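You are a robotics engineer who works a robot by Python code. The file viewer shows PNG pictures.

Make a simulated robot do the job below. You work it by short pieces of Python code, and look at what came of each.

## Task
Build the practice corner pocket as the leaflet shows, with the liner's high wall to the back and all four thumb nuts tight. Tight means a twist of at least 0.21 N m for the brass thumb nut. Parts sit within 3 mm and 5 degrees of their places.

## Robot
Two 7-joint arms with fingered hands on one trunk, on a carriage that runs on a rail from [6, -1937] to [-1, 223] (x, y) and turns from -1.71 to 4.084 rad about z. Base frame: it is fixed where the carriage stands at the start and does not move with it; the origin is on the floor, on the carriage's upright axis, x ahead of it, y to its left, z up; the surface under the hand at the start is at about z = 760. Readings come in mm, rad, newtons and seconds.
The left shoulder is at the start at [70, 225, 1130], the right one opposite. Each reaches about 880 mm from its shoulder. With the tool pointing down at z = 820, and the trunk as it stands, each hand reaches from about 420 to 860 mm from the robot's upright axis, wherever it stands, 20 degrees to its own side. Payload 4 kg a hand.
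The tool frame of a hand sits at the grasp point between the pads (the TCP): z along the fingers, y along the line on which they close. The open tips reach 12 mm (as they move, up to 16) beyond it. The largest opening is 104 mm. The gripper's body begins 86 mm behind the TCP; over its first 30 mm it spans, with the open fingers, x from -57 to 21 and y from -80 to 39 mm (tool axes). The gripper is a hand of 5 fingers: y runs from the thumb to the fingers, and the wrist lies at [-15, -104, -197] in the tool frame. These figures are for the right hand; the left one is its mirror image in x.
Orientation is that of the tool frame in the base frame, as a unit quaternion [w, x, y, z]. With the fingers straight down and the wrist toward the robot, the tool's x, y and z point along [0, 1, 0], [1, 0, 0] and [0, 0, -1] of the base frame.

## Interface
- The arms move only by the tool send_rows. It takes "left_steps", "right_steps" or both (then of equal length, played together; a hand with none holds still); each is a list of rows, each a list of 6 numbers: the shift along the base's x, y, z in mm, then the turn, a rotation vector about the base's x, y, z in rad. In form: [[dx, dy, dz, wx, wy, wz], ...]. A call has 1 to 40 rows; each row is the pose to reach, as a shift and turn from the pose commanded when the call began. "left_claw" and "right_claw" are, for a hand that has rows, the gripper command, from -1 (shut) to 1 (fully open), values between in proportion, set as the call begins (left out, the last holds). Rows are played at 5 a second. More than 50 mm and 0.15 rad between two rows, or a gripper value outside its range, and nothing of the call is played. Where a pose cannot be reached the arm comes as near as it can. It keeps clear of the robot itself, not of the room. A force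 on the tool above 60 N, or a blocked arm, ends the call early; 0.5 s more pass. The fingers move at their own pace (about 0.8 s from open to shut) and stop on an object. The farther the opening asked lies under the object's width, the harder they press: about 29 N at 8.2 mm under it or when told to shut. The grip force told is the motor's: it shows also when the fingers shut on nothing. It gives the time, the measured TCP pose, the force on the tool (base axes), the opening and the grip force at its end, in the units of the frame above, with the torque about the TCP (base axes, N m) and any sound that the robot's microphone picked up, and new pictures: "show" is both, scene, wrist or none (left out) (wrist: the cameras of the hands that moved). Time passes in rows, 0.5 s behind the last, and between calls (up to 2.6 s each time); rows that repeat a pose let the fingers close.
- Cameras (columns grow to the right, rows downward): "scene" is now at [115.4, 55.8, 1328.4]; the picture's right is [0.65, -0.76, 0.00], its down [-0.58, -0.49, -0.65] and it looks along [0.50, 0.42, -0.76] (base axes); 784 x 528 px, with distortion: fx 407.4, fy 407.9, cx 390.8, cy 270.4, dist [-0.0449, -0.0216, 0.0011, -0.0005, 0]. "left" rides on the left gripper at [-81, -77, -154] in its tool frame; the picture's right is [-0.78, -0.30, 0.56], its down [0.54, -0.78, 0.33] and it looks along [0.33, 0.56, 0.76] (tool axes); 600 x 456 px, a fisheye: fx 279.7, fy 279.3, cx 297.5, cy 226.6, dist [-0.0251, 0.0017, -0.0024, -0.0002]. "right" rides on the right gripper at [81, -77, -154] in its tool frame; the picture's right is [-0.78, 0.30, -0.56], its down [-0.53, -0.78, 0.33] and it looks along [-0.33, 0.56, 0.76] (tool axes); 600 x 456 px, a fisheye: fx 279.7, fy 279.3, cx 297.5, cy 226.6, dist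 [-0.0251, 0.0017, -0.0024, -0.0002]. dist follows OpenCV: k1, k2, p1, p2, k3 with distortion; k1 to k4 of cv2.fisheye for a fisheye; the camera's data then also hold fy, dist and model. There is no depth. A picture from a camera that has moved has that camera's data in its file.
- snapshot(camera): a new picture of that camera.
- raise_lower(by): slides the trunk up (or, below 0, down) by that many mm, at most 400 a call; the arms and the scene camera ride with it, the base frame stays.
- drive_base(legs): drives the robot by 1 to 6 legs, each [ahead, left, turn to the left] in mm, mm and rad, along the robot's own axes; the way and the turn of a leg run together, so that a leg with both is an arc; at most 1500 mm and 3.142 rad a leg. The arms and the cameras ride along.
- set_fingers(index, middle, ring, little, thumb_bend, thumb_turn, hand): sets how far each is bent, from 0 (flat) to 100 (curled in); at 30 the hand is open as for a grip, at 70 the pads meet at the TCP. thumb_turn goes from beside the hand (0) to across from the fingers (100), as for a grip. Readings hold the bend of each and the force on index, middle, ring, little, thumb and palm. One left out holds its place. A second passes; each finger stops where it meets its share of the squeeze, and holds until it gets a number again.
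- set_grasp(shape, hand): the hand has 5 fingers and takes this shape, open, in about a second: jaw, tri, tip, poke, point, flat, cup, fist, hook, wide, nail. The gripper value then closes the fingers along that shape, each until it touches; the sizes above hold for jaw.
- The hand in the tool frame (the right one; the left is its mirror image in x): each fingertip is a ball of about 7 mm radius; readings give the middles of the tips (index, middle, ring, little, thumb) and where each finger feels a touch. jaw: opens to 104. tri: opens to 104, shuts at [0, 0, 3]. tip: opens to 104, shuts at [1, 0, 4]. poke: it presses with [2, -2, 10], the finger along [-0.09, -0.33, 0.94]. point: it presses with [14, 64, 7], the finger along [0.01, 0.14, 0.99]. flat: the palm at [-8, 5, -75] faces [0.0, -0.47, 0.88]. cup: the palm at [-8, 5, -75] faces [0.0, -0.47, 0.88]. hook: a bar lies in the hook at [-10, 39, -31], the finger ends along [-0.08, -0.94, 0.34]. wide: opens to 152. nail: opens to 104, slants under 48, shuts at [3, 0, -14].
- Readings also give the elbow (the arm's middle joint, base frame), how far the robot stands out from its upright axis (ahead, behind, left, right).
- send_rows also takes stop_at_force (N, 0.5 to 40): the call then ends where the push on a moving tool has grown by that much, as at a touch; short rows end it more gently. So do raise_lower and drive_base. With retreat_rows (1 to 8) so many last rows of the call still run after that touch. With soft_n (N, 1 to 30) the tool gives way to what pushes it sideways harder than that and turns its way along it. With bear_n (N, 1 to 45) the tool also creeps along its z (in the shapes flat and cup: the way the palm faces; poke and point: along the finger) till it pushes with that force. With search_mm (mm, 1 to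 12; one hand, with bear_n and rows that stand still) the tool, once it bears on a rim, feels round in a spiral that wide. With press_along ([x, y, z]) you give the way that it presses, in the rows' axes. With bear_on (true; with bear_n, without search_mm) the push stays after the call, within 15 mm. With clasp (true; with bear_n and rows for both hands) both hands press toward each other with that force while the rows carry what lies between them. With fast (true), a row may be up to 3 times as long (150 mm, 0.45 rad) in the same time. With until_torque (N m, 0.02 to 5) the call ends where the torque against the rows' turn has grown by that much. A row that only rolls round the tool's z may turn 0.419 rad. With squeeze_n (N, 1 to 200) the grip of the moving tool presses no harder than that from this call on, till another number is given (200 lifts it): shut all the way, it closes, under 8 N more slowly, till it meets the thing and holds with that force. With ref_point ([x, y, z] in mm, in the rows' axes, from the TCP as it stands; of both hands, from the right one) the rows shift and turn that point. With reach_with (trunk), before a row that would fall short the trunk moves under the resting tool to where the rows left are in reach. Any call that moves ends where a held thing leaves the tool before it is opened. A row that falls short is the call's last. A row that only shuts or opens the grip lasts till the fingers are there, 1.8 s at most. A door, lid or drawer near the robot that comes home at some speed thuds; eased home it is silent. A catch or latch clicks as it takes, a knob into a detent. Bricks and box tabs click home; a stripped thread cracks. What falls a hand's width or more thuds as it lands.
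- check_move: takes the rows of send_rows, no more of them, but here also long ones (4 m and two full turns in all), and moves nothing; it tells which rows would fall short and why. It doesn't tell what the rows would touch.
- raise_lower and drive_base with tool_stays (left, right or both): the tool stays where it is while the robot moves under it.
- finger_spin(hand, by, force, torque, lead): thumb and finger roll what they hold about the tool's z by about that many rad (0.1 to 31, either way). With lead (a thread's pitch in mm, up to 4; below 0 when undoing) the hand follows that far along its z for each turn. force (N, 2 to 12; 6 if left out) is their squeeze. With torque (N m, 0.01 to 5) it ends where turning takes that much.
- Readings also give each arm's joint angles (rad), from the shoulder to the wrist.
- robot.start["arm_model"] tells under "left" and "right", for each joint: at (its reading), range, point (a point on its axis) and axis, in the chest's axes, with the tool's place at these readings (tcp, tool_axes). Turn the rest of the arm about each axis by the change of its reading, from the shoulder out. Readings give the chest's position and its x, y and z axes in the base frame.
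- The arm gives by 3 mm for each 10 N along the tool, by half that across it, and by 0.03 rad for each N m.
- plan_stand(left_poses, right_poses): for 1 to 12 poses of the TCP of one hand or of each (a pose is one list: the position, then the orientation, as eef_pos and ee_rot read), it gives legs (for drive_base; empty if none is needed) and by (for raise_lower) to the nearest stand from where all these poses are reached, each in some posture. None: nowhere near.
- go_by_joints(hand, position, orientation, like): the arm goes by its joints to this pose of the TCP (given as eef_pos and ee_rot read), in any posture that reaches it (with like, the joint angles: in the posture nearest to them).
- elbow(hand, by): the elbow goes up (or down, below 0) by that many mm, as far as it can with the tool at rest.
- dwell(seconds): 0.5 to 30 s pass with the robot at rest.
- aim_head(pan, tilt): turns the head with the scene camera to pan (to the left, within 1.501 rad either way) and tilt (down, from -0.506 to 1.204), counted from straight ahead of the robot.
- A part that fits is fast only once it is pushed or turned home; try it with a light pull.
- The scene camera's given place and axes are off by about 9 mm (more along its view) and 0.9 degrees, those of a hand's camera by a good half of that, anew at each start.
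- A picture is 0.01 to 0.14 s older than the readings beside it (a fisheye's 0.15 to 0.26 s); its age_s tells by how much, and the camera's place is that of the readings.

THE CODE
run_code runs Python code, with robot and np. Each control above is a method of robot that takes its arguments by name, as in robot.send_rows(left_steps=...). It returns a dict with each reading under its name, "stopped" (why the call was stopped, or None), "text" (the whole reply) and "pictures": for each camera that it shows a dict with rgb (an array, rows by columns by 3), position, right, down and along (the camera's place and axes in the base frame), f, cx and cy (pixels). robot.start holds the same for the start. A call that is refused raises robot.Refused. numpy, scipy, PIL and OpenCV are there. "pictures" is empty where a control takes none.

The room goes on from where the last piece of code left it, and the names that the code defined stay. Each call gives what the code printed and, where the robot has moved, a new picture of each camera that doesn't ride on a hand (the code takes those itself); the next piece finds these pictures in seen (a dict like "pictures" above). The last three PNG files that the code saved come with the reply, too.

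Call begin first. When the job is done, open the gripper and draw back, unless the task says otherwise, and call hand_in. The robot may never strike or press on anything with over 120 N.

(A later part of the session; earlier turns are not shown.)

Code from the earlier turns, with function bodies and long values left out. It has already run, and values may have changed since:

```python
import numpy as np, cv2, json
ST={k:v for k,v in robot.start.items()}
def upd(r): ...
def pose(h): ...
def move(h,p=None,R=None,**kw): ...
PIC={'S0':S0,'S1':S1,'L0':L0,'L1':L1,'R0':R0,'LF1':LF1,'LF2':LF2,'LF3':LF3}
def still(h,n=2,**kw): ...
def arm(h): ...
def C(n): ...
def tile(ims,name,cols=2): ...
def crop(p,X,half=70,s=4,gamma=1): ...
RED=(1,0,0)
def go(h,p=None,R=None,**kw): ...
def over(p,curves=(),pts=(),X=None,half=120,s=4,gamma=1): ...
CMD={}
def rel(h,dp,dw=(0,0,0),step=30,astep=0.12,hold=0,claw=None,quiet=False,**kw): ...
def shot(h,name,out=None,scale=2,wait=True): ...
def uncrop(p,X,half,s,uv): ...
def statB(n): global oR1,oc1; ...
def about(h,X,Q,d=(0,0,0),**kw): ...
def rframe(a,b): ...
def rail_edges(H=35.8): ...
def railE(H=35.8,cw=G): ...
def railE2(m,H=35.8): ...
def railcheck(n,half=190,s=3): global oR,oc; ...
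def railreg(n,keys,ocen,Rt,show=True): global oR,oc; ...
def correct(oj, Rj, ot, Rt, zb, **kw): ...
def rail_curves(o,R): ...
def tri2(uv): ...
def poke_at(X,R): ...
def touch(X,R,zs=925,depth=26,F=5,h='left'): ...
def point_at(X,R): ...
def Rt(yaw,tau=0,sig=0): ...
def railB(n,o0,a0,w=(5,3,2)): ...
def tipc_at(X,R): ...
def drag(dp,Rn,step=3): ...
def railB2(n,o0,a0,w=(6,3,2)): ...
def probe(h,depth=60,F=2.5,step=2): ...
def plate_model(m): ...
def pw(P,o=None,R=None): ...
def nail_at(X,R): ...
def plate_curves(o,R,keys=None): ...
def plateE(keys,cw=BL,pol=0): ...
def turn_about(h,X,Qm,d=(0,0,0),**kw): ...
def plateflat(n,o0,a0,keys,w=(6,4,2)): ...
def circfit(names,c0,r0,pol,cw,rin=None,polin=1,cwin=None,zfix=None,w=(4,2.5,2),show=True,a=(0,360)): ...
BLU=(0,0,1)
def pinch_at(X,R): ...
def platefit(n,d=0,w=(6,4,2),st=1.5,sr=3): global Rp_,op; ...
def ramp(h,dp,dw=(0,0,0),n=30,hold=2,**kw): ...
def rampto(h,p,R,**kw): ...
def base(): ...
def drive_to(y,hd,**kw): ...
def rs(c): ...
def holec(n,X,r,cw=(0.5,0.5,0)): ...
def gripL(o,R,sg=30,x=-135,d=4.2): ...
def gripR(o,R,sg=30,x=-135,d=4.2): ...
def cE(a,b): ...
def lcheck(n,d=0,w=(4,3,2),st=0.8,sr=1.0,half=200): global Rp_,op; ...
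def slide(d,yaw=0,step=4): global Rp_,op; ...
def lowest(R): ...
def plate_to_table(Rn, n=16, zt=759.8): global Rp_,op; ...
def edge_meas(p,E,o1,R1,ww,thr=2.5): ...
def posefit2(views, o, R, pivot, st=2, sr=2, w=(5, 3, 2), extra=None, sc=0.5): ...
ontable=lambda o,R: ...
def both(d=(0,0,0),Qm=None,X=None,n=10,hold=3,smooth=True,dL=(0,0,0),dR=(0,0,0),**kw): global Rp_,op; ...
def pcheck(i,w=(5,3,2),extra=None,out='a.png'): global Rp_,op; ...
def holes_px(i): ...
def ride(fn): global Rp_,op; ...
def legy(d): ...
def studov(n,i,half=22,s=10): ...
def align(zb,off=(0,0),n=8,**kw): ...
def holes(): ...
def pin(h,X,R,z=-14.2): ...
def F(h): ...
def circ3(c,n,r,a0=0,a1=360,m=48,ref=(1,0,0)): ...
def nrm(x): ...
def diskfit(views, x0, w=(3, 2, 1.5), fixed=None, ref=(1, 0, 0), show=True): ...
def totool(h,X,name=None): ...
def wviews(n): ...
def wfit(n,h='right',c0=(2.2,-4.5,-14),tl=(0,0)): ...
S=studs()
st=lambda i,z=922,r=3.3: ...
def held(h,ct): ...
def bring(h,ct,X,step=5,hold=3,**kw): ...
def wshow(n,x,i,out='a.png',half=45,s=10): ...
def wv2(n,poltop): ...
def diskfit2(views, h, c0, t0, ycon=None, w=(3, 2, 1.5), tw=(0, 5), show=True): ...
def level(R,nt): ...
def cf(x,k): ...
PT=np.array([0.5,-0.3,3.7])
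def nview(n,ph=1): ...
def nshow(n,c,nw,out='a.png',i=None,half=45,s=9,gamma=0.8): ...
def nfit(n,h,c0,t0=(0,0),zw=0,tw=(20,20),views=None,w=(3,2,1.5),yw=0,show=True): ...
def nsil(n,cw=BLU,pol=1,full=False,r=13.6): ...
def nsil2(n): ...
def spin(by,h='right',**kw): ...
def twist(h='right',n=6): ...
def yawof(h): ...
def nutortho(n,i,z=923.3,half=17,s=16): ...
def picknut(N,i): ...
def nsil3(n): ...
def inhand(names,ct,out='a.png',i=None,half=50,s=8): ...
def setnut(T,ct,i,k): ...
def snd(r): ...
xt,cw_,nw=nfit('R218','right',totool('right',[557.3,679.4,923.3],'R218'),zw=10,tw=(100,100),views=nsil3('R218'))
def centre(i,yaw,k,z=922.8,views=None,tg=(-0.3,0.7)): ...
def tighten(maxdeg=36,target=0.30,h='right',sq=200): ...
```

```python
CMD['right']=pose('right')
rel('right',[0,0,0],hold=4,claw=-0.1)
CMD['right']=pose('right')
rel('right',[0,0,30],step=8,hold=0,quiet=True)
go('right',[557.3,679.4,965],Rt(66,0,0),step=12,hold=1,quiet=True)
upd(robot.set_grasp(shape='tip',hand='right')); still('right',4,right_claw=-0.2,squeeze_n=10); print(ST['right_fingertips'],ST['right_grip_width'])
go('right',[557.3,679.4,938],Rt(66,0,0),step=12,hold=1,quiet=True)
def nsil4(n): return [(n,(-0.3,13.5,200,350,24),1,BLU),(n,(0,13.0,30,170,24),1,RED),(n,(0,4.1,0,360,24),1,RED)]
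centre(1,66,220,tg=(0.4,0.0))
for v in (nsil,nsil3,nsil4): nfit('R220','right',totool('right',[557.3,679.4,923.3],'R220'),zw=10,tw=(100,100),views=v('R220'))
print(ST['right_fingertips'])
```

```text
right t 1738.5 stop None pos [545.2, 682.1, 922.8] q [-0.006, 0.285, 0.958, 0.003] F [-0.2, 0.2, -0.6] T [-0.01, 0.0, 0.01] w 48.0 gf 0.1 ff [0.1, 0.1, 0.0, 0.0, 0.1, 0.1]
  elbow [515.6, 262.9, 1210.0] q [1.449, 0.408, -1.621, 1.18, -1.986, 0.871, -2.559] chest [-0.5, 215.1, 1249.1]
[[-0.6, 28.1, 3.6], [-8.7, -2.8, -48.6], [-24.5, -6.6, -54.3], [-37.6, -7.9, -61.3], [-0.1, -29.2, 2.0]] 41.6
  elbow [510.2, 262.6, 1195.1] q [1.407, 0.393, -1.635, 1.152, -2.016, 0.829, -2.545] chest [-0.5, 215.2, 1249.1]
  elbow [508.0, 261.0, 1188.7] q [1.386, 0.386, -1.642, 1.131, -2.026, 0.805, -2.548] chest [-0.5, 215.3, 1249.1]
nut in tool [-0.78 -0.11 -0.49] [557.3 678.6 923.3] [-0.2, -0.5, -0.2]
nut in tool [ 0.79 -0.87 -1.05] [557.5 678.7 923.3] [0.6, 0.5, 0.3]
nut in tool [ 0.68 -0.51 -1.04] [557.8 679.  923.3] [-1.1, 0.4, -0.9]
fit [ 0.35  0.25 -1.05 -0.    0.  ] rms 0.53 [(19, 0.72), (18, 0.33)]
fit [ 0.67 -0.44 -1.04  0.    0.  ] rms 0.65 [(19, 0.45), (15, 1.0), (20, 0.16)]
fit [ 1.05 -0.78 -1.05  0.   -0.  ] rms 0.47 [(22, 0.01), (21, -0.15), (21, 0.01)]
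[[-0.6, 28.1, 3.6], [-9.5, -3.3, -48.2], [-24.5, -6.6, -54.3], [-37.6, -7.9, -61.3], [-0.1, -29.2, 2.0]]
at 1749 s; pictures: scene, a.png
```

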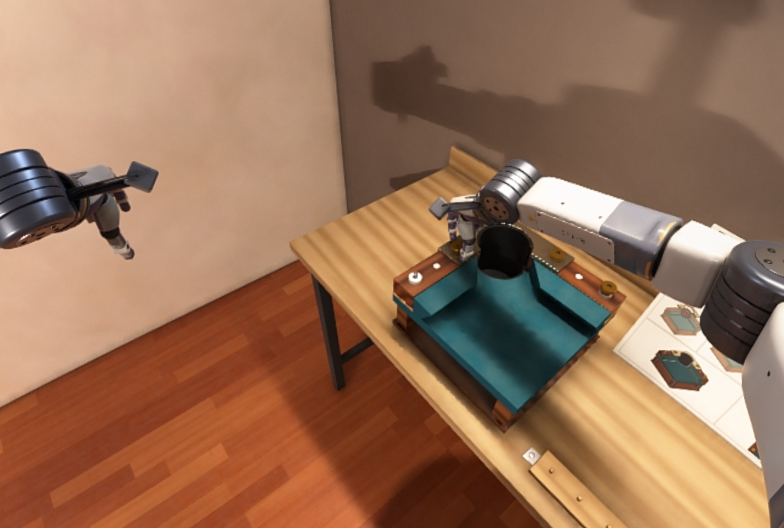

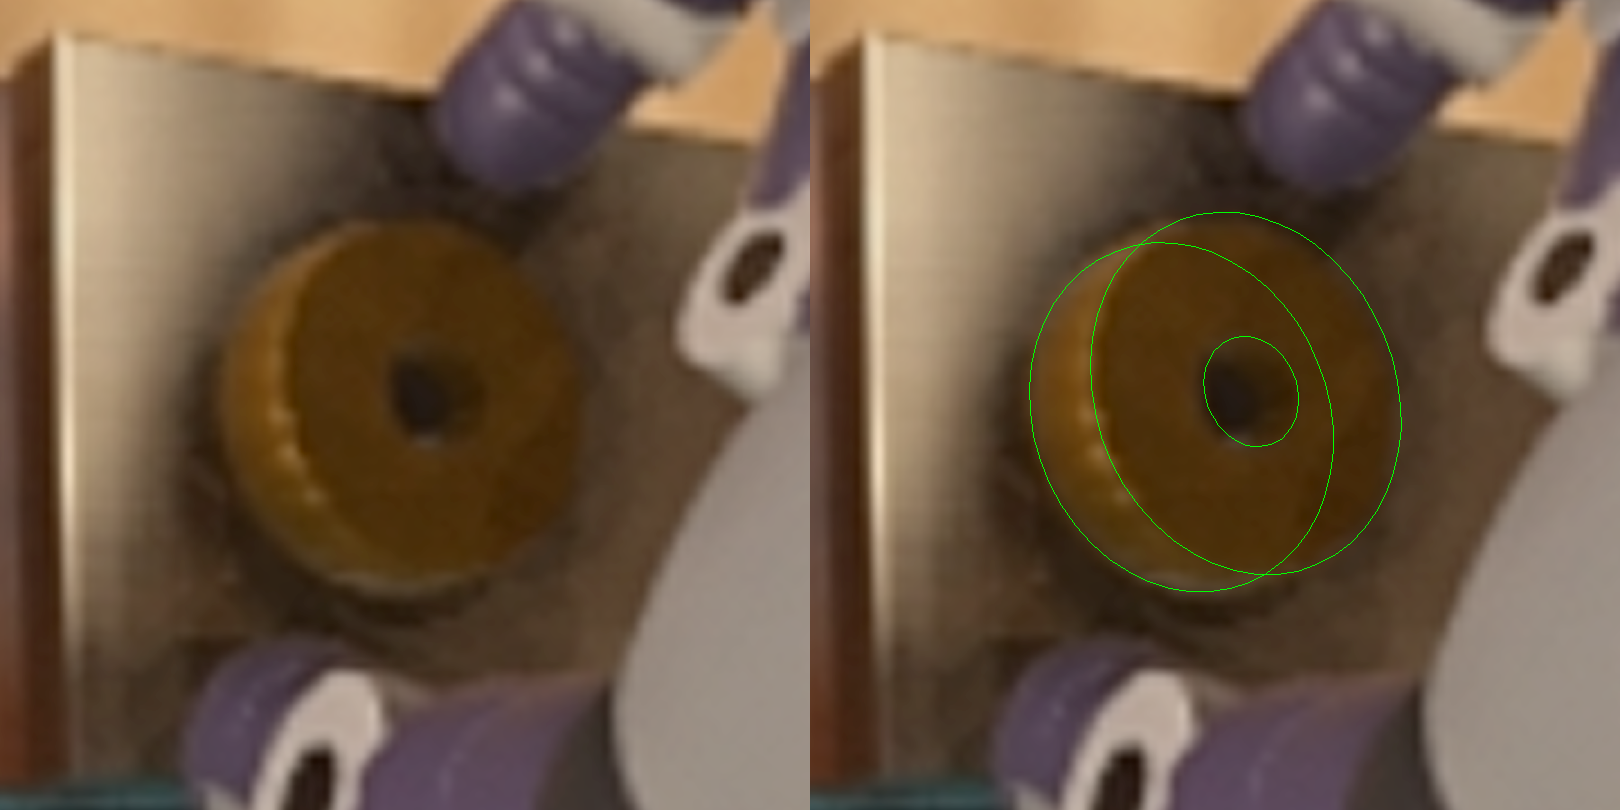

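```python
hist=tighten(42,target=0.285); arm('right')
```

```text
soft [8.7, 0.1, 0.1, 0.1, 8.6, 0.0] [ 0.17 -0.02  0.03] [0.03, 0.02, 0.03]
grip [0.025 0.02  0.125] [-0.2 -0.6 -0.1] [25.9, 0.1, 0.1, 0.1, 26.9, 0.0] [[-0.7, 13.7, 4.7], None, None, None, [0.6, -13.4, 2.9]] 65.9 [558.5 678.8 922.4]
62.6 [ 0.057 -0.027  0.147] [ 2.  -3.1 -1.1] 26.9 0.0 27.5 tips [0.3, 14.8, 3.0] [-9.7, -2.1, -59.0] [3.7, -18.6, 2.8] []
59.1 [-0.003 -0.007  0.033] [ 4.7 -6.4  0.1] 22.1 0.2 25.5 tips [0.3, 14.8, 3.0] [-9.7, -2.1, -59.0] [-1.7, -18.0, 1.9] []
side force [ 4.747 -6.39   0.1  ]
  elbow [508.1, 265.0, 1187.8] q [1.386, 0.38, -1.651, 1.148, -2.117, 0.848, -2.37] chest [0.9, 214.8, 1248.2]
at 1760 s; pictures: scene
```

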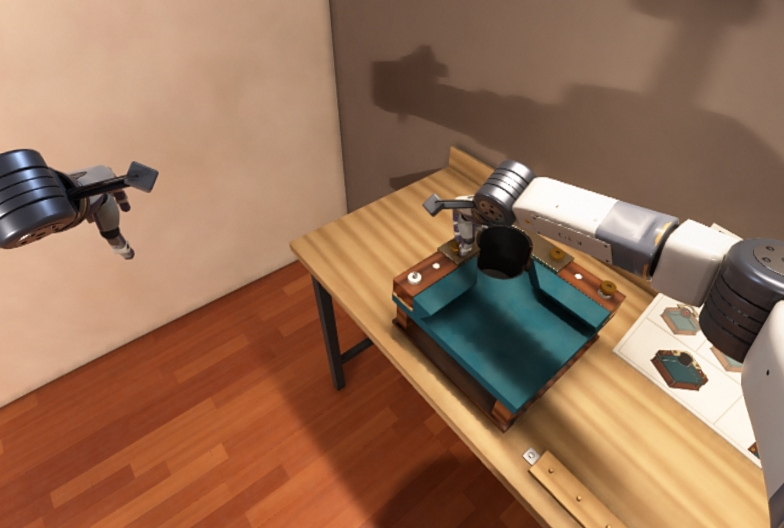

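```python
CMD['right']=pose('right')
rel('right',[0,0,0],hold=4,claw=-0.2,quiet=True)
CMD['right']=pose('right')
X2=np.array([557.5,678.8,922.8]); res=[]
def feel(X,yaw,sq=14):
    move('right',X,Rt(yaw,0,0),step=3,astep=0.08,hold=2,quiet=True)
    rel('right',[0,0,0],hold=6,claw=-1,squeeze_n=sq,quiet=True)
    T=[];W=[];tc=[]
    for _ in range(3):
        r=upd(robot.dwell(seconds=0.5)); T.append(r['right_ft_torque'][2]); t=r['right_touch']; tc.append([t[0],t[4]])
    tc=np.mean(tc,0); R=pose('right')[1]
    print(yawof('right'),'T',np.mean(T).round(3),'d',np.linalg.norm((tc[0]-tc[1])[:2]).round(1),'w',ST['right_grip_width'],tc.round(1).tolist(),'F',(F('right')@R).round(1),ST['right_finger forces'][0],pose('right')[0])
    rel('right',[0,0,0],hold=3,claw=-0.2,quiet=True)
for yaw in (74,66,58,50,42,34,26): feel(X2,yaw)
arm('right')
```

```text
74.0 T -0.08 d 25.6 w 18.6 [[0.8, 11.6, 3.9], [-1.1, -14.0, 3.1]] F [ 1.6  0.2 -2.1] 14.1 [551.8 681.1 924.9]
66.0 T 0.023 d 26.5 w 12.8 [[2.5, 11.6, 4.0], [-3.2, -14.3, 2.3]] F [-0.3  2.  -3.3] 11.6 [556.3 680.1 921.8]
58.0 T -0.013 d 24.2 w 17.1 [[1.3, 12.0, 3.1], [-1.0, -12.0, 1.9]] F [-4.3  0.5  0. ] 11.9 [559.9 676.  922.6]
50.1 T -0.067 d 26.8 w 18.1 [[0.5, 12.9, 3.8], [-0.5, -13.8, 3.2]] F [-1.3  1.8  0.3] 14.5 [558.3 679.4 921.5]
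42.2 T 0.02 d 25.6 w 14.2 [[0.7, 11.6, 4.1], [0.0, -14.0, 2.0]] F [-0.4  2.4  0.1] 14.0 [556.8 679.5 922.7]
33.5 T -0.017 d 25.4 w 13.8 [[3.7, 12.2, 4.2], [-1.2, -12.7, 1.9]] F [ 0.1  2.8 -1.1] 14.1 [556.5 677.9 921.8]
26.2 T 0.017 d 26.7 w 21.9 [[1.2, 11.8, 3.8], [1.7, -15.0, 3.1]] F [-1.3  1.5 -0.7] 7.4 [559.2 678.2 922.8]
  elbow [481.2, 307.6, 1188.9] q [1.393, 0.246, -1.669, 1.091, -2.309, 1.196, -1.733] chest [-0.8, 214.7, 1248.2]
at 1814 s; pictures: scene
```

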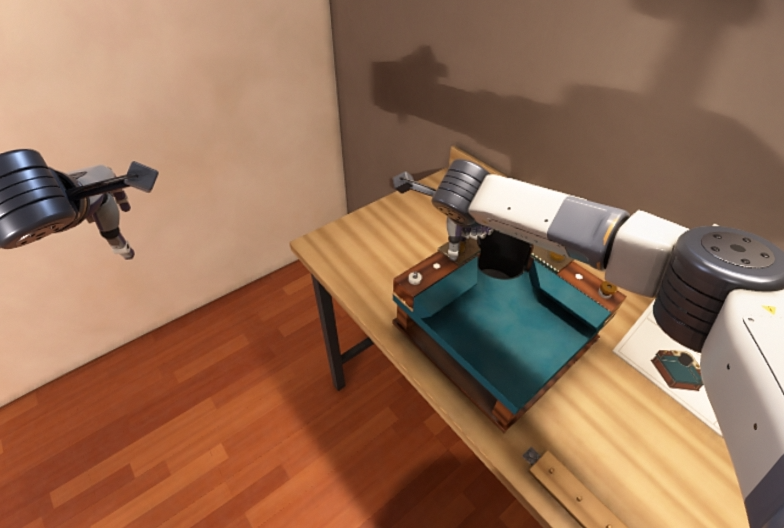

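```python
centre(1,51,221,tg=(0.3,0.0))
hist=tighten(40,target=0.285); arm('right')
```

```text
elbow [501.1, 273.9, 1187.4] q [1.398, 0.351, -1.67, 1.157, -2.192, 0.923, -2.169] chest [-0.7, 214.5, 1248.2]
nut in tool [ 0.35 -1.31 -1.06] [556.5 678.9 923.3] [0.4, -0.5, -0.2]
nut in tool [ 0.23 -0.19 -0.28] [556.4 678.6 923.3] [0.5, 0.1, 0.1]
soft [10.0, 0.0, 0.0, 0.0, 9.3, 0.0] [ 0.68  0.2  -0.17] [0.02, -0.03, -0.03]
grip [ 0.02  -0.015 -0.03 ] [ 0.6 -1.4  0.3] [26.2, 0.1, 0.0, 0.0, 27.1, 0.1] [[1.1, 12.2, 3.6], None, None, None, [0.0, -13.3, 2.5]] 51.1 [557.5 679.1 923.1]
47.4 [ 0.057 -0.037  0.   ] [-1.7  0.8 -0.1] 26.4 0.0 27.0 tips [1.2, 14.7, 3.9] [-9.4, -1.8, -59.3] [0.5, -17.9, 2.7] []
44.2 [ 0.01  -0.017  0.1  ] [-2.1 -2.2 -0.1] 25.6 0.0 28.5 tips [0.8, 14.3, 3.8] [-9.4, -1.8, -59.3] [-1.4, -19.0, 2.8] []
41.1 [0.02  0.003 0.16 ] [-2.1  0.1 -0.8] 27.4 0.0 28.6 tips [0.7, 14.0, 3.7] [-9.4, -1.8, -59.3] [-1.4, -19.0, 2.8] []
37.8 [ 0.027 -0.013  0.2  ] [-0.7 -1.2 -2.1] 27.3 0.0 28.4 tips [0.7, 14.0, 3.7] [-9.4, -1.8, -59.3] [-1.4, -19.0, 2.8] []
35.7 [ 0.013 -0.013  0.24 ] [-0.6 -1.3 -0.1] 27.3 0.0 28.7 tips [-0.6, 14.3, 4.5] [-9.4, -1.8, -59.3] [-0.2, -18.1, 1.9] []
33.6 [ 0.003 -0.02   0.22 ] [ 0.9 -1.7  0.2] 27.5 0.0 28.2 tips [-0.2, 14.5, 3.4] [-9.4, -1.8, -59.3] [-0.2, -18.1, 1.9] []
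31.7 [ 0.023 -0.037  0.247] [ 0.4 -1.6  0.2] 27.7 0.0 28.0 tips [0.2, 13.8, 4.4] [-9.4, -1.8, -59.3] [1.5, -17.7, 3.2] []
29.7 [ 0.017 -0.02   0.227] [ 1.3 -2.2  0. ] 28.0 0.0 27.8 tips [-0.2, 14.8, 4.3] [-9.4, -1.8, -59.3] [0.4, -18.0, 3.0] []
27.5 [ 0.017 -0.013  0.283] [-0.9 -1.6 -0.2] 28.2 0.0 28.6 tips [0.0, 15.6, 4.4] [-9.4, -1.8, -59.3] [0.4, -18.0, 3.0] []
26.0 [ 0.037 -0.03   0.32 ] [-1.4 -2.6 -0. ] 27.8 0.1 30.5 tips [-0.2, 13.6, 3.8] [-9.4, -1.8, -59.3] [-0.6, -17.9, 2.4] []
23.6 [ 0.037 -0.043  0.333] [-1.2 -1.2 -0. ] 29.1 0.1 30.4 tips [-0.2, 15.3, 3.5] [-9.4, -1.8, -59.3] [-1.0, -17.9, 2.2] []
  elbow [480.3, 310.0, 1187.3] q [1.395, 0.232, -1.677, 1.082, -2.316, 1.216, -1.684] chest [-1.1, 214.4, 1249.1]
at 1849 s; pictures: scene, a.png
```

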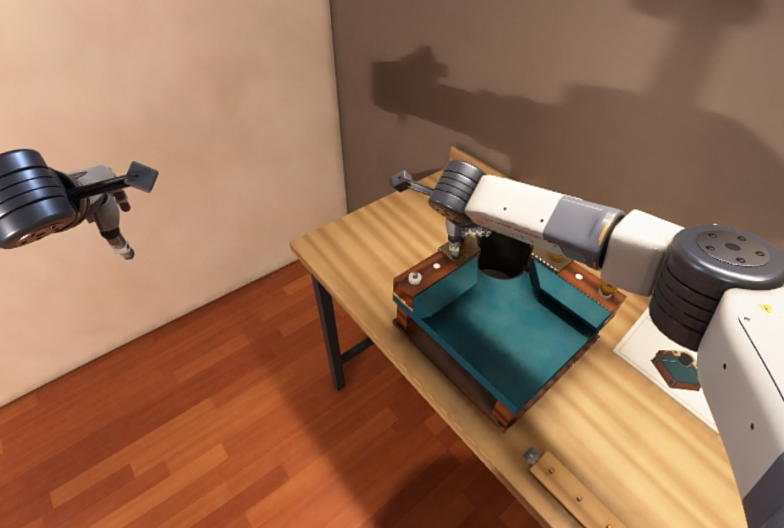

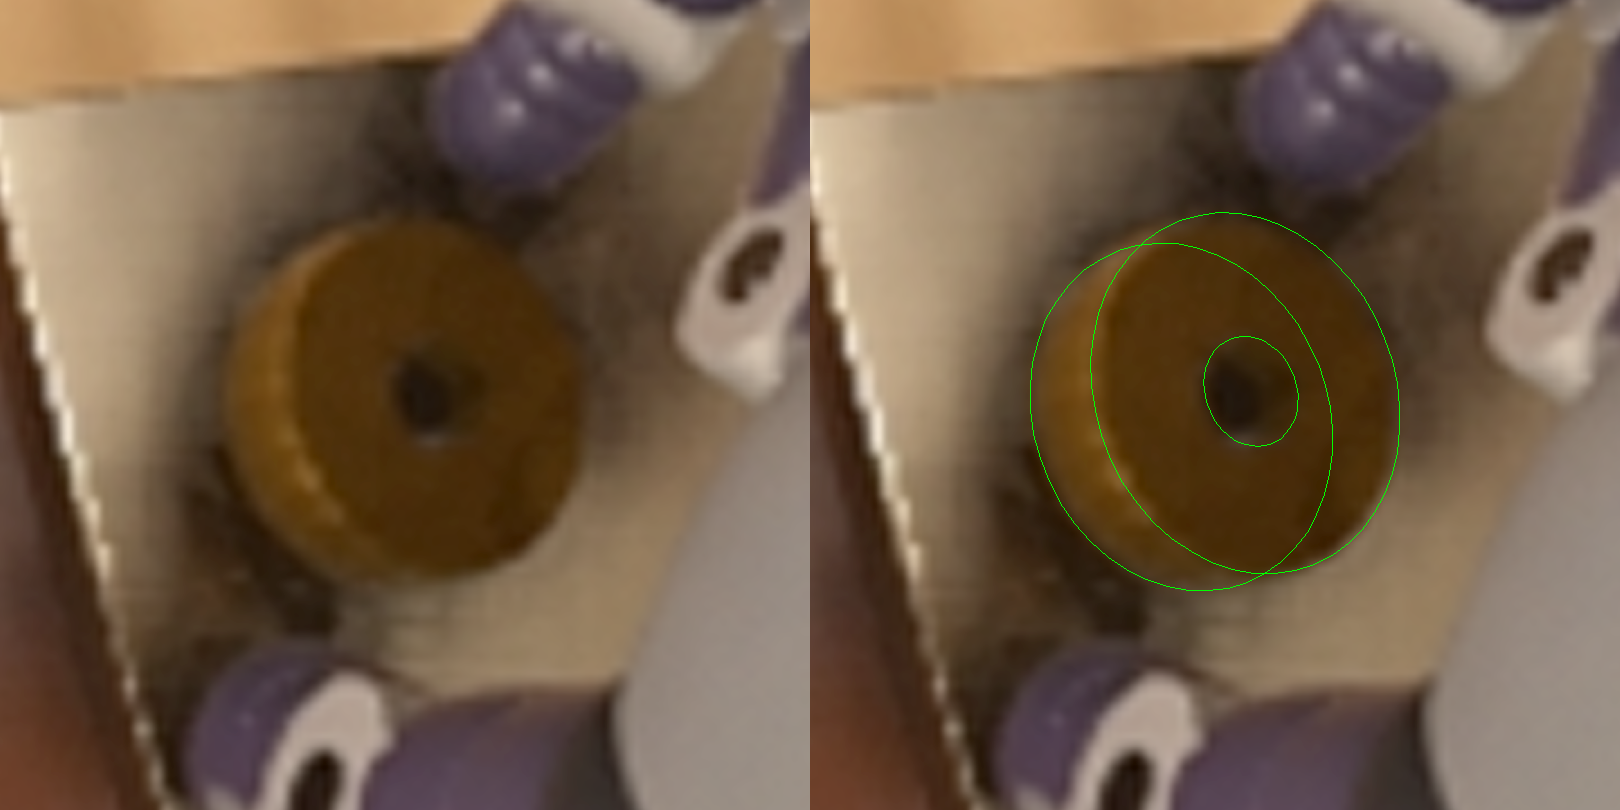

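```python
rel('right',[0,0,0],hold=5,claw=-0.1)
rel('right',[0,0,35],step=8,hold=0,quiet=True)
go('right',[570,620,975],Rt(30,0,0),step=25,hold=1,quiet=True)
shot('right','R222')
go('right',[570,420,975],Rt(5,0,0),step=40,quiet=True)
r=upd(robot.drive_base(legs=[[0,0,-0.29]],tool_stays='right')); CMD['left']=pose('left'); CMD['right']=pose('right'); print(r['stopped'],base(),pose('left')[0])
go('right',[480,180,915],Rt(-30,0,0),step=40,quiet=True)
Rn=Rt(-48,0,0); N4=np.array([430.5,34.5,785.5])
go('right',N4+[0,0,55]-Rn@PT,Rn,step=30,quiet=True)
go('right',N4+[0,0,15]-Rn@PT,Rn,step=12,hold=2)
shot('right','R223','b.png')
xt,cw_,nw=nfit('R223','right',totool('right',N4,'R223'),zw=10,tw=(100,100),views=nsil('R223')); print(cw_,ST['right_fingertips'],ST['right_grip_width'])
tile([crop(C('R222'),[557,679,918],half=45,s=9,gamma=0.7),over(C('R223'),[circ3(cw_,nw,13.6)[0],circ3(cw_-8.7*nw,nw,13.6)[0]],X=cw_,half=45,s=9)],'a.png')
```

```text
right t 1851.2 stop None pos [557.6, 679.7, 924.2] q [-0.001, 0.553, 0.834, 0.002] F [0.1, -0.3, 0.2] T [-0.01, -0.01, -0.01] w 47.3 gf 0.0 ff [0.0, 0.1, 0.1, 0.0, 0.0, 0.0]
  elbow [525.7, 238.1, 1219.6] q [1.482, 0.476, -1.662, 1.414, -2.267, 1.262, -1.752] chest [-1.1, 214.7, 1249.1]
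  elbow [548.4, 92.8, 1224.3] q [1.461, 0.918, -1.684, 1.99, -2.337, 1.592, -1.286] chest [-1.2, 214.2, 1249.1]
None [ -1.8   213.9     0.519] [ 256.3  834.4 1092.9]
  elbow [481.1, -79.0, 1189.3] q [1.292, 0.962, -1.806, 2.332, -2.414, 1.868, -0.675] chest [-1.6, 214.9, 1250.2]
  elbow [413.7, -178.8, 1187.4] q [1.049, 1.293, -1.955, 2.409, -2.655, 1.731, -0.414] chest [-1.7, 214.6, 1250.2]
right t 1864.1 stop None pos [429.9, 32.5, 803.3] q [-0.002, 0.934, 0.358, 0.0] F [0.3, -0.2, 0.8] T [-0.01, 0.03, 0.02] w 47.3 gf 0.2 ff [0.0, 0.0, 0.1, 0.0, 0.1, 0.0]
  elbow [426.9, -159.5, 1167.1] q [1.042, 1.216, -2.044, 2.302, -2.693, 1.662, -0.349] chest [-0.3, 215.7, 1247.2]
fit [ 0.98 -0.25 17.89  0.   -0.  ] rms 0.31 [(18, 0.1), (20, 0.02)]
[430.548  34.144 785.498] [[0.2, 30.9, 4.2], [-7.9, -4.5, -46.9], [-24.8, -6.5, -54.6], [-36.4, -7.2, -61.9], [0.5, -31.5, 2.9]] 47.3
at 1865 s; pictures: scene, b.png, a.png
```

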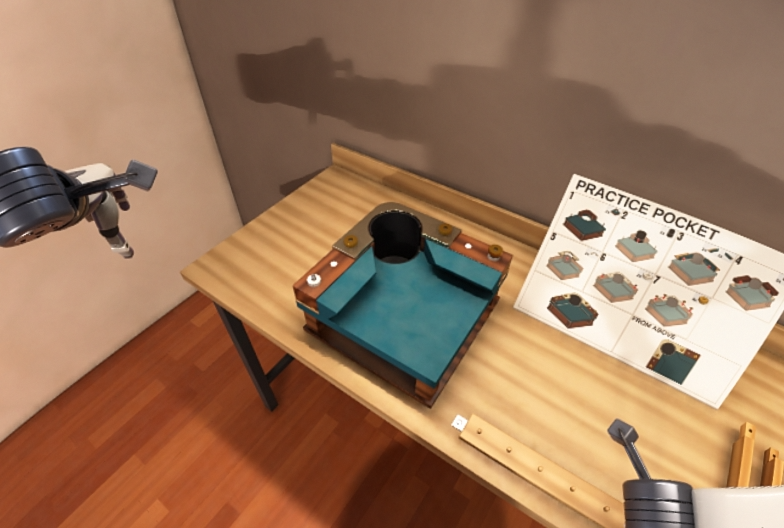

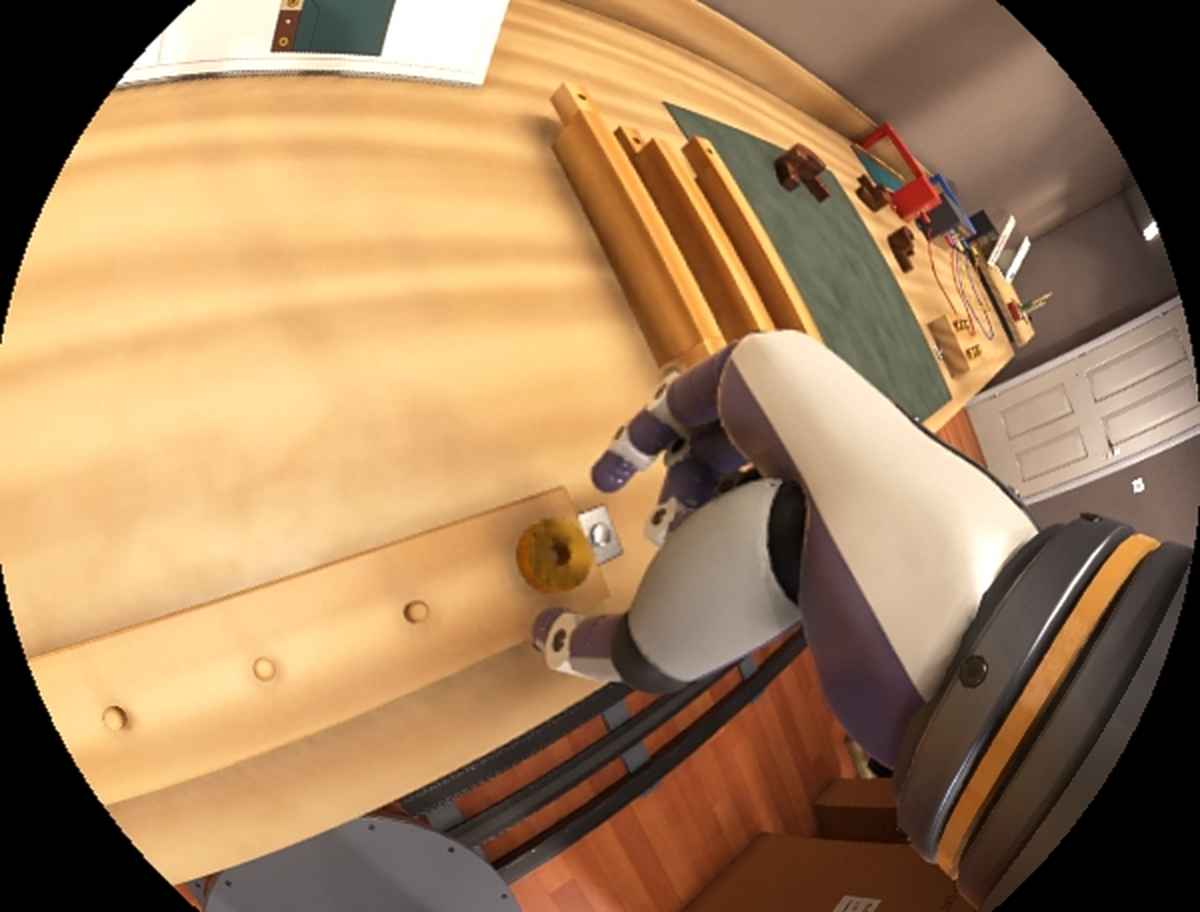

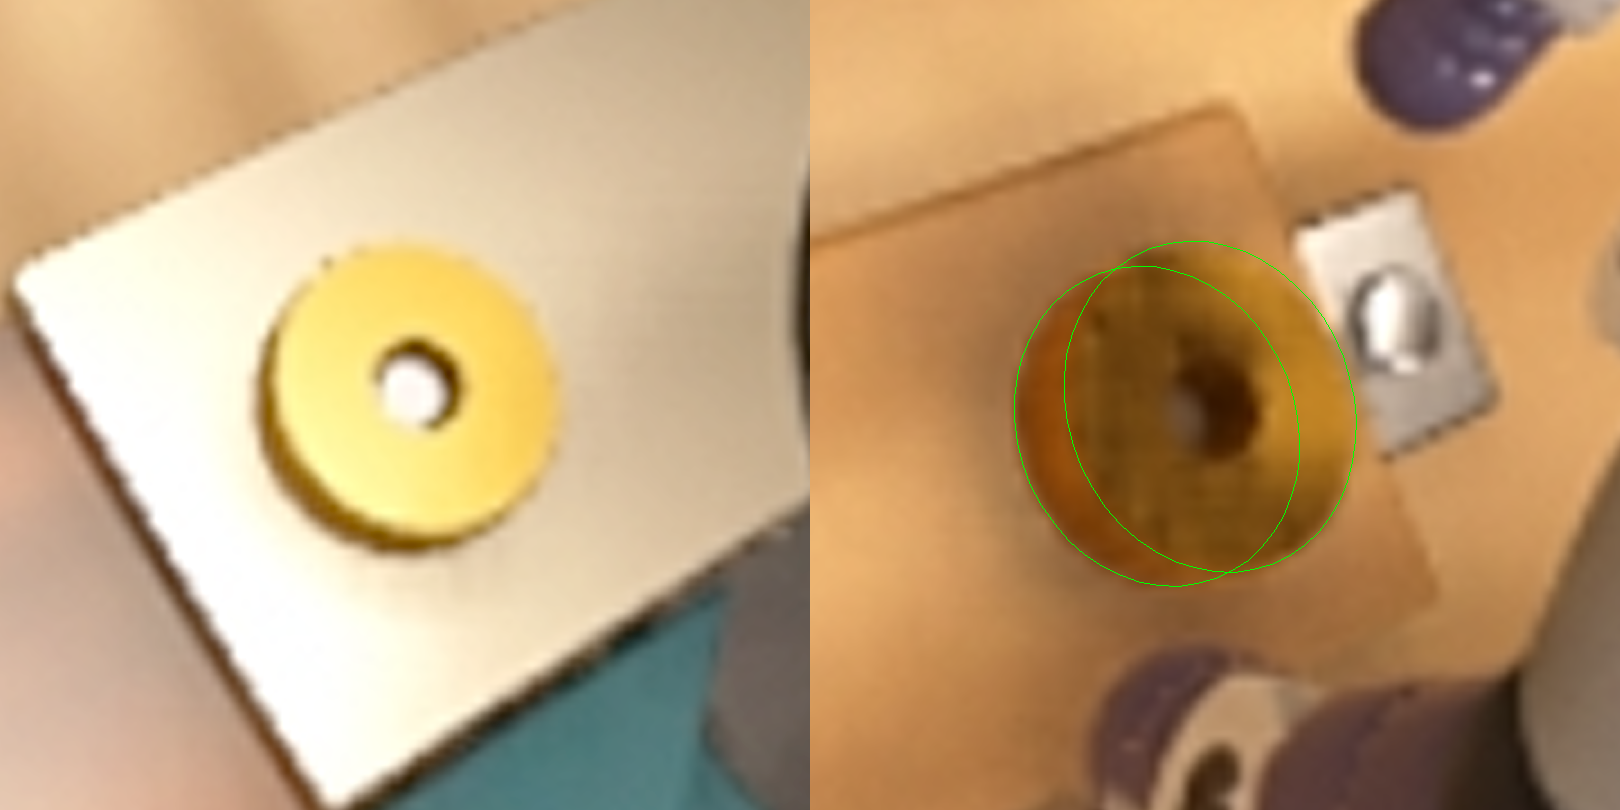

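```python
xt=picknut(np.array([430.5,34.3,785.5]),224)
xt,cw_,nw=nfit('R225','right',xt[:3],zw=10,tw=(1,1),views=nsil3('R225')); print(xt.round(3),ST['right_finger forces'],ST['right_touch'])
```

```text
fit [-0.18 -0.94  0.01 -0.    0.  ] rms 0.2 [(17, 0.16), (20, 0.08)]
nut in tool [-0.18 -0.94  0.01] [430.8  35.  785.5]
fit [-0.48  0.29  0.11  0.    0.  ] rms 0.37 [(18, 0.16), (20, 0.03)]
nut in tool [-0.48  0.29  0.11] [430.3  33.6 785.5]
right t 1871.6 stop None pos [430.0, 34.1, 785.6] q [-0.002, 0.934, 0.358, 0.0] F [-0.1, -0.5, 0.7] T [-0.01, 0.0, -0.01] w 20.6 gf 6.6 ff [5.8, 0.1, 0.0, 0.1, 5.7, 0.0]
  >> right_touch: [[1.2, 12.7, 3.6], -, -, -, [-1.4, -15.1, 2.7]]
right t 1873.7 stop None pos [430.8, 34.5, 817.3] q [-0.002, 0.934, 0.358, 0.0] F [0.1, 0.1, -0.3] T [0.0, 0.0, -0.01] w 20.1 gf 6.3 ff [5.7, 0.1, 0.0, 0.0, 5.8, 0.1]
  >> right_touch: [[2.6, 13.0, 3.8], -, -, -, [-0.7, -15.0, 3.3]]
fit [-0.11 -0.86  0.12 -0.04 -0.01] rms 0.21 [(20, 0.1), (20, 0.01)]
[-0.11 -0.86  0.12 -0.04 -0.01] [[-0.2, 17.0, 4.2], [-8.0, -2.1, -58.5], [-25.0, -4.9, -65.2], [-36.8, -4.8, -71.0], [-0.6, -20.5, 2.7]]
fit [ 0.06 -0.94  0.12 -0.01  0.01] rms 0.27 [(20, 0.2), (20, 0.2), (24, -0.02)]
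[ 0.06  -0.943  0.123 -0.009  0.011] [5.8, 0.0, 0.1, 0.0, 5.9, 0.0] [[1.9, 12.7, 3.5], None, None, None, [-1.5, -15.2, 2.9]]
at 1874 s; pictures: scene, a.png
```

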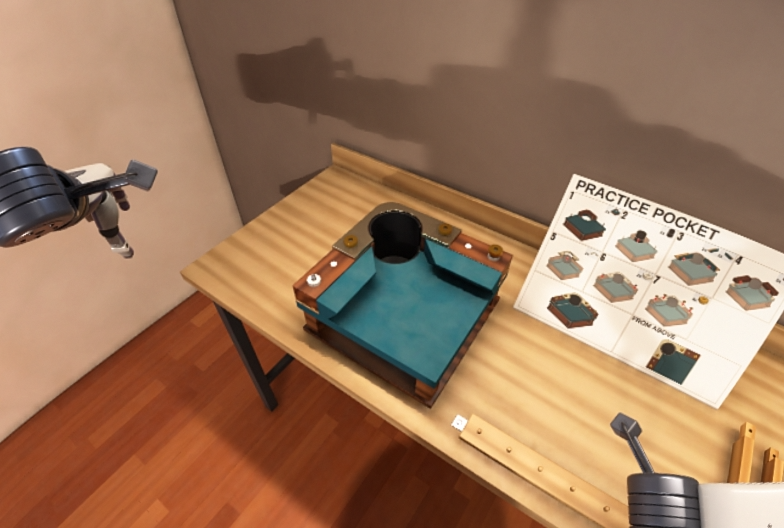

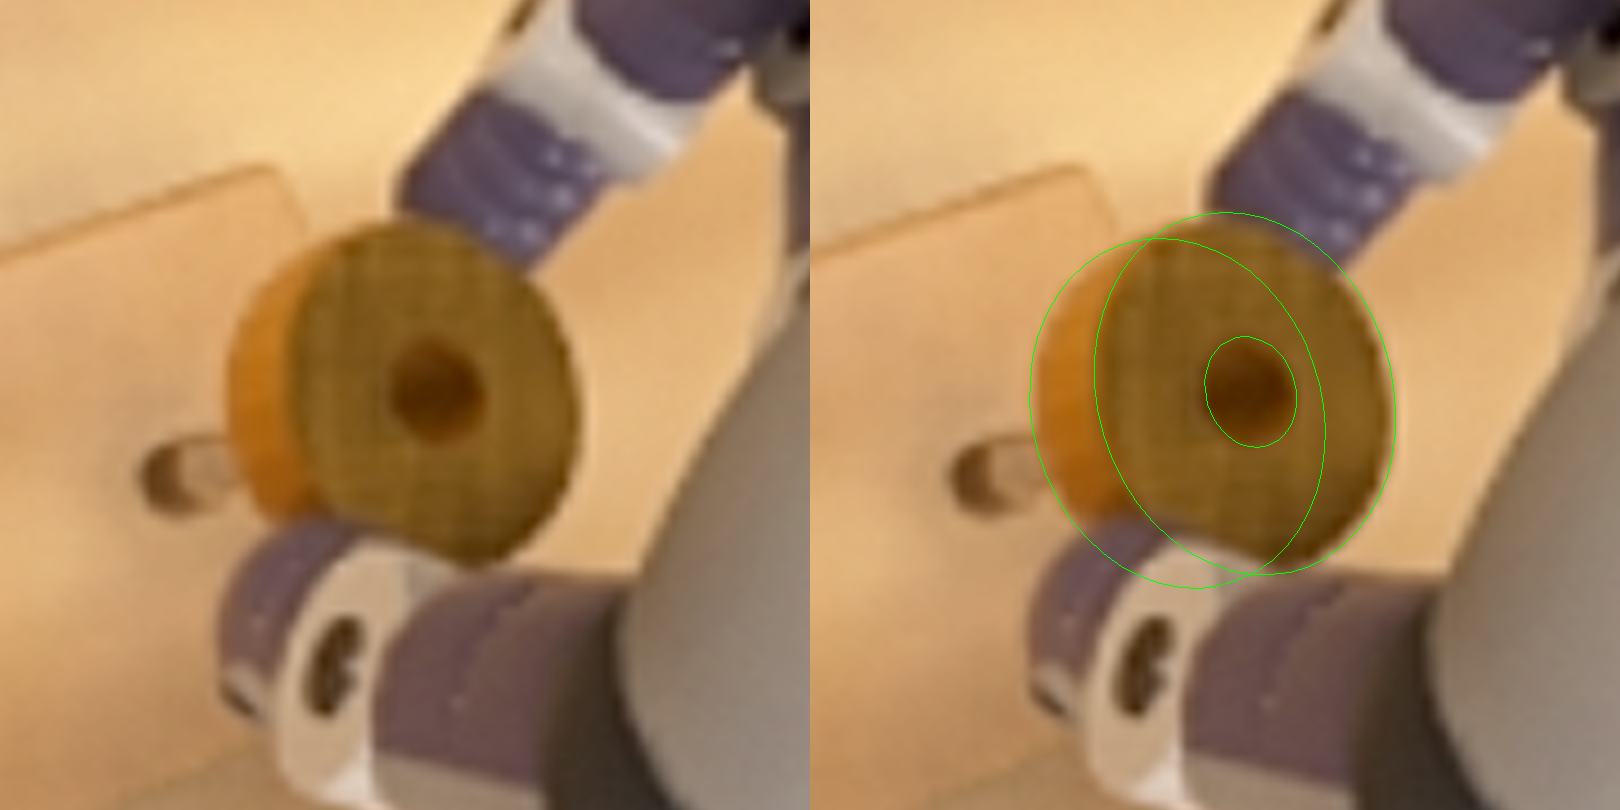

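```python
ct=np.array([0.1,-0.9,0.1])
go('right',[450,90,870],None,step=20,quiet=True)
go('right',[490,200,915],Rt(-30,0,0),step=25,quiet=True)
go('right',[560,400,970],Rt(0,0,0),step=25,hold=1,quiet=True)
r=upd(robot.drive_base(legs=[[0,0,0.2]],tool_stays='right')); CMD['left']=pose('left'); CMD['right']=pose('right'); print(r['stopped'],base(),ST['right_grip_width'],ST['right_finger forces'])
go('right',[490,560,960],Rt(35,0,0),step=25,hold=1,quiet=True)
shot('right','R226')
xt,cw_,nw=nfit('R226','right',ct,zw=10,tw=(1,1),views=nsil3('R226')); print(xt.round(3))
ct=xt[:3].copy()
Rs=Rt(60,0,0)
go('right',np.array([454,662,955])-Rs@ct,Rs,step=20,hold=2)
shot('right','R227'); print(ST['right_touch'],ST['right_finger forces'])
inhand(['R226','R227'],ct,i=0,half=56,s=7)
```

```text
elbow [449.5, -133.2, 1177.0] q [1.169, 1.131, -1.883, 2.375, -2.452, 1.852, -0.401] chest [-0.3, 215.7, 1247.2]
  elbow [489.7, -50.6, 1199.1] q [1.391, 0.883, -1.869, 2.264, -2.334, 1.847, -0.653] chest [-1.5, 215.5, 1246.6]
  elbow [512.8, 77.1, 1234.2] q [1.539, 0.513, -1.773, 1.806, -2.276, 1.557, -1.253] chest [-1.6, 215.7, 1246.6]
None [ -0.9   213.1     0.729] 19.8 [5.7, 0.1, 0.1, 0.0, 5.7, 0.0]
  elbow [524.6, 198.3, 1231.7] q [1.527, 0.475, -1.782, 1.74, -2.316, 1.29, -1.576] chest [-1.6, 216.0, 1246.6]
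fit [-0.34 -0.96  0.11 -0.03 -0.01] rms 0.38 [(20, 0.1), (20, 0.2), (23, -0.01)]
[-0.336 -0.958  0.107 -0.029 -0.008]
right t 1886.1 stop None pos [455.6, 662.1, 955.5] q [0.001, 0.258, 0.966, 0.0] F [0.5, 0.1, -0.6] T [0.01, 0.01, -0.01] w 19.8 gf 5.9 ff [5.7, 0.1, 0.0, 0.0, 5.8, 0.0]
  >> right_touch: [[1.2, 13.2, 3.5], -, -, -, [-1.0, -14.1, 3.4]]
  elbow [496.2, 260.5, 1225.5] q [1.511, 0.264, -1.768, 1.422, -2.176, 0.974, -2.056] chest [-1.3, 215.3, 1246.6]
[[1.7, 12.8, 4.1], None, None, None, [-1.4, -14.0, 2.5]] [5.7, 0.1, 0.0, 0.0, 5.7, 0.0]
at 1887 s; pictures: scene, a.png
```

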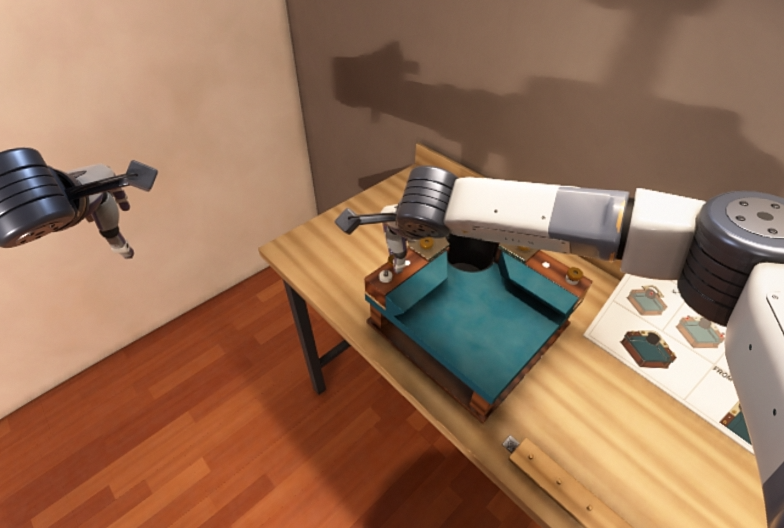

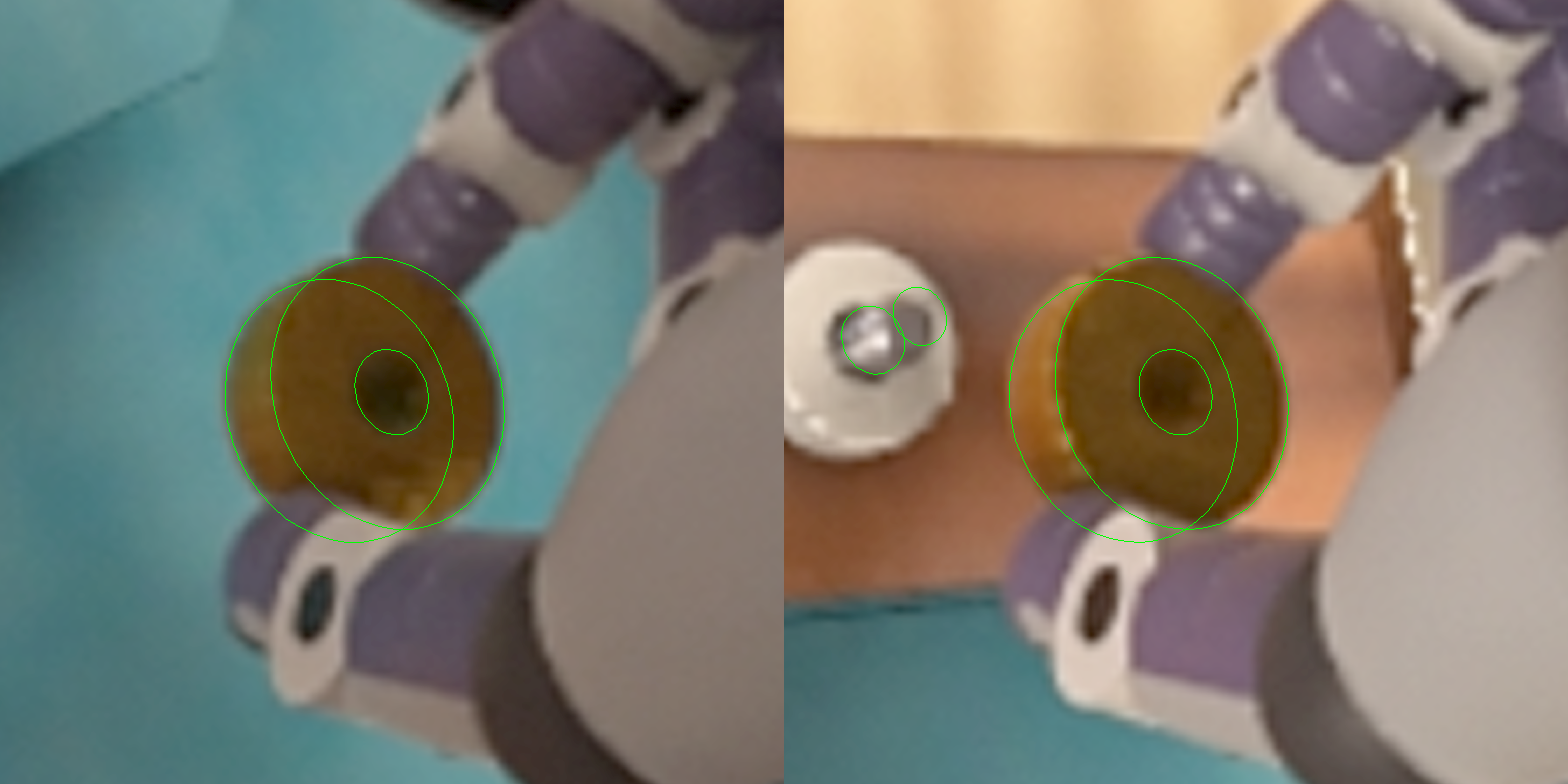

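```python
setnut([447.0,677.1],np.array([0.0,-0.9,0.1]),0,228)
```

```text
[447.1 677.1 937.6] [447.1 676.7 937.8]
right t 1893.2 stop stopped in row 11 (right hand): the force on the tool changed by as much as was asked; the commanded pose now lies on the row's line, as far along as the tool got pos [447.8, 677.4, 929.9] q [0.001, 0.259, 0.966, 0.001] F [-0.8, -1.8, -0.3] T [-0.02, 0.06, 0.0] w 19.7 gf 5.9 ff [5.1, 0.0, 0.0, 0.0, 6.2, 0.0]
  >> right_touch: [[0.0, 12.0, 3.5], -, -, -, [0.5, -14.1, 3.4]] | stopped in row 11 (right hand): the force on the tool changed by as much as was asked; the commanded pose now lies on the row's line, as far along as the tool got
[447.4 676.6 929.8] [ 0.14  0.11 -0.53]
[446.9 677.2 930.2]
at 1894 s; pictures: scene, a.png
```

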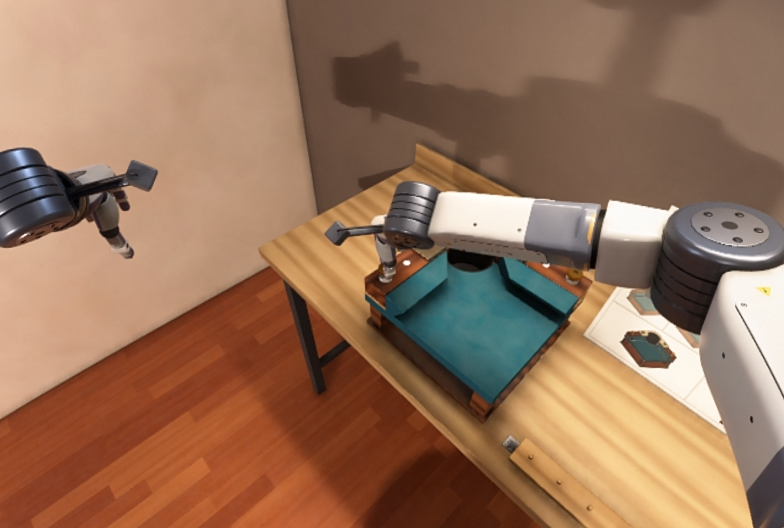

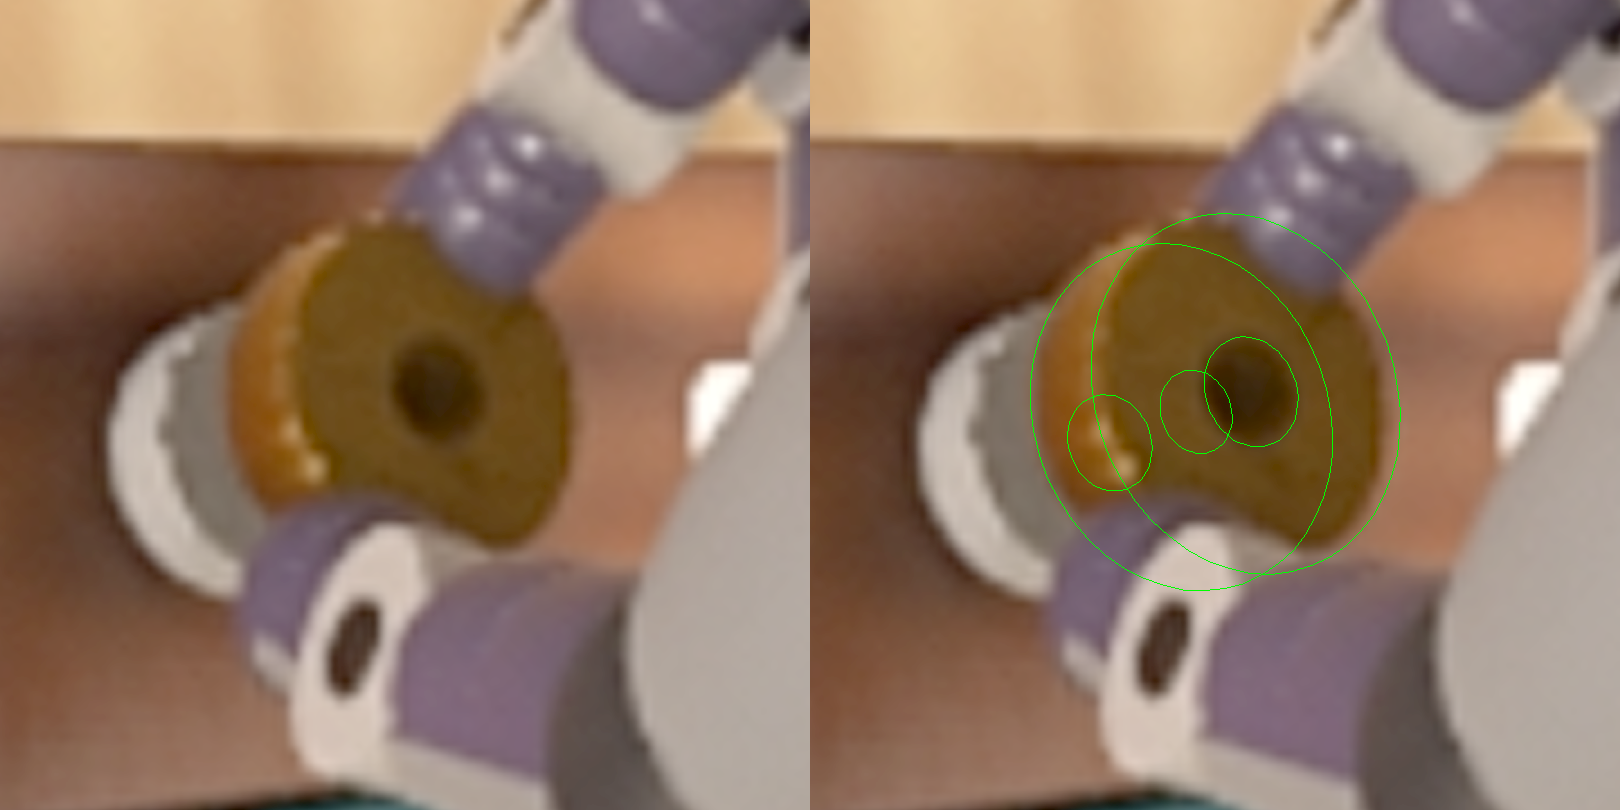

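```python
rel('right',[0,0,0],hold=4,claw=-0.35)
shot('right','R230')
xt,cw_,nw=nfit('R230','right',totool('right',[447.2,677.1,928.7],'R230'),zw=10,tw=(1,1),views=[('R230',(-0.3,13.5,200,350,24),1,RED),('R230',(0,13.0,30,170,24),1,RED),('R230',(0,4.1,0,360,24),1,RED)]); print(cw_,np.degrees(nw[:2]))
nshow('R230',cw_,nw,i=0)
```

```text
right t 1895.6 stop None pos [447.8, 677.6, 930.2] q [0.001, 0.259, 0.966, 0.001] F [0.3, -0.3, -0.6] T [0.01, -0.03, -0.01] w 33.6 gf 0.1 ff [0.0, 0.0, 0.0, 0.1, 0.1, 0.0]
fit [ 0.67 -2.01  1.71 -0.01 -0.  ] rms 0.26 [(23, -0.1), (21, 0.02), (24, -0.01)]
[445.82  676.747 928.697] [ 0.115 -0.423]
at 1896 s; pictures: scene, a.png
```

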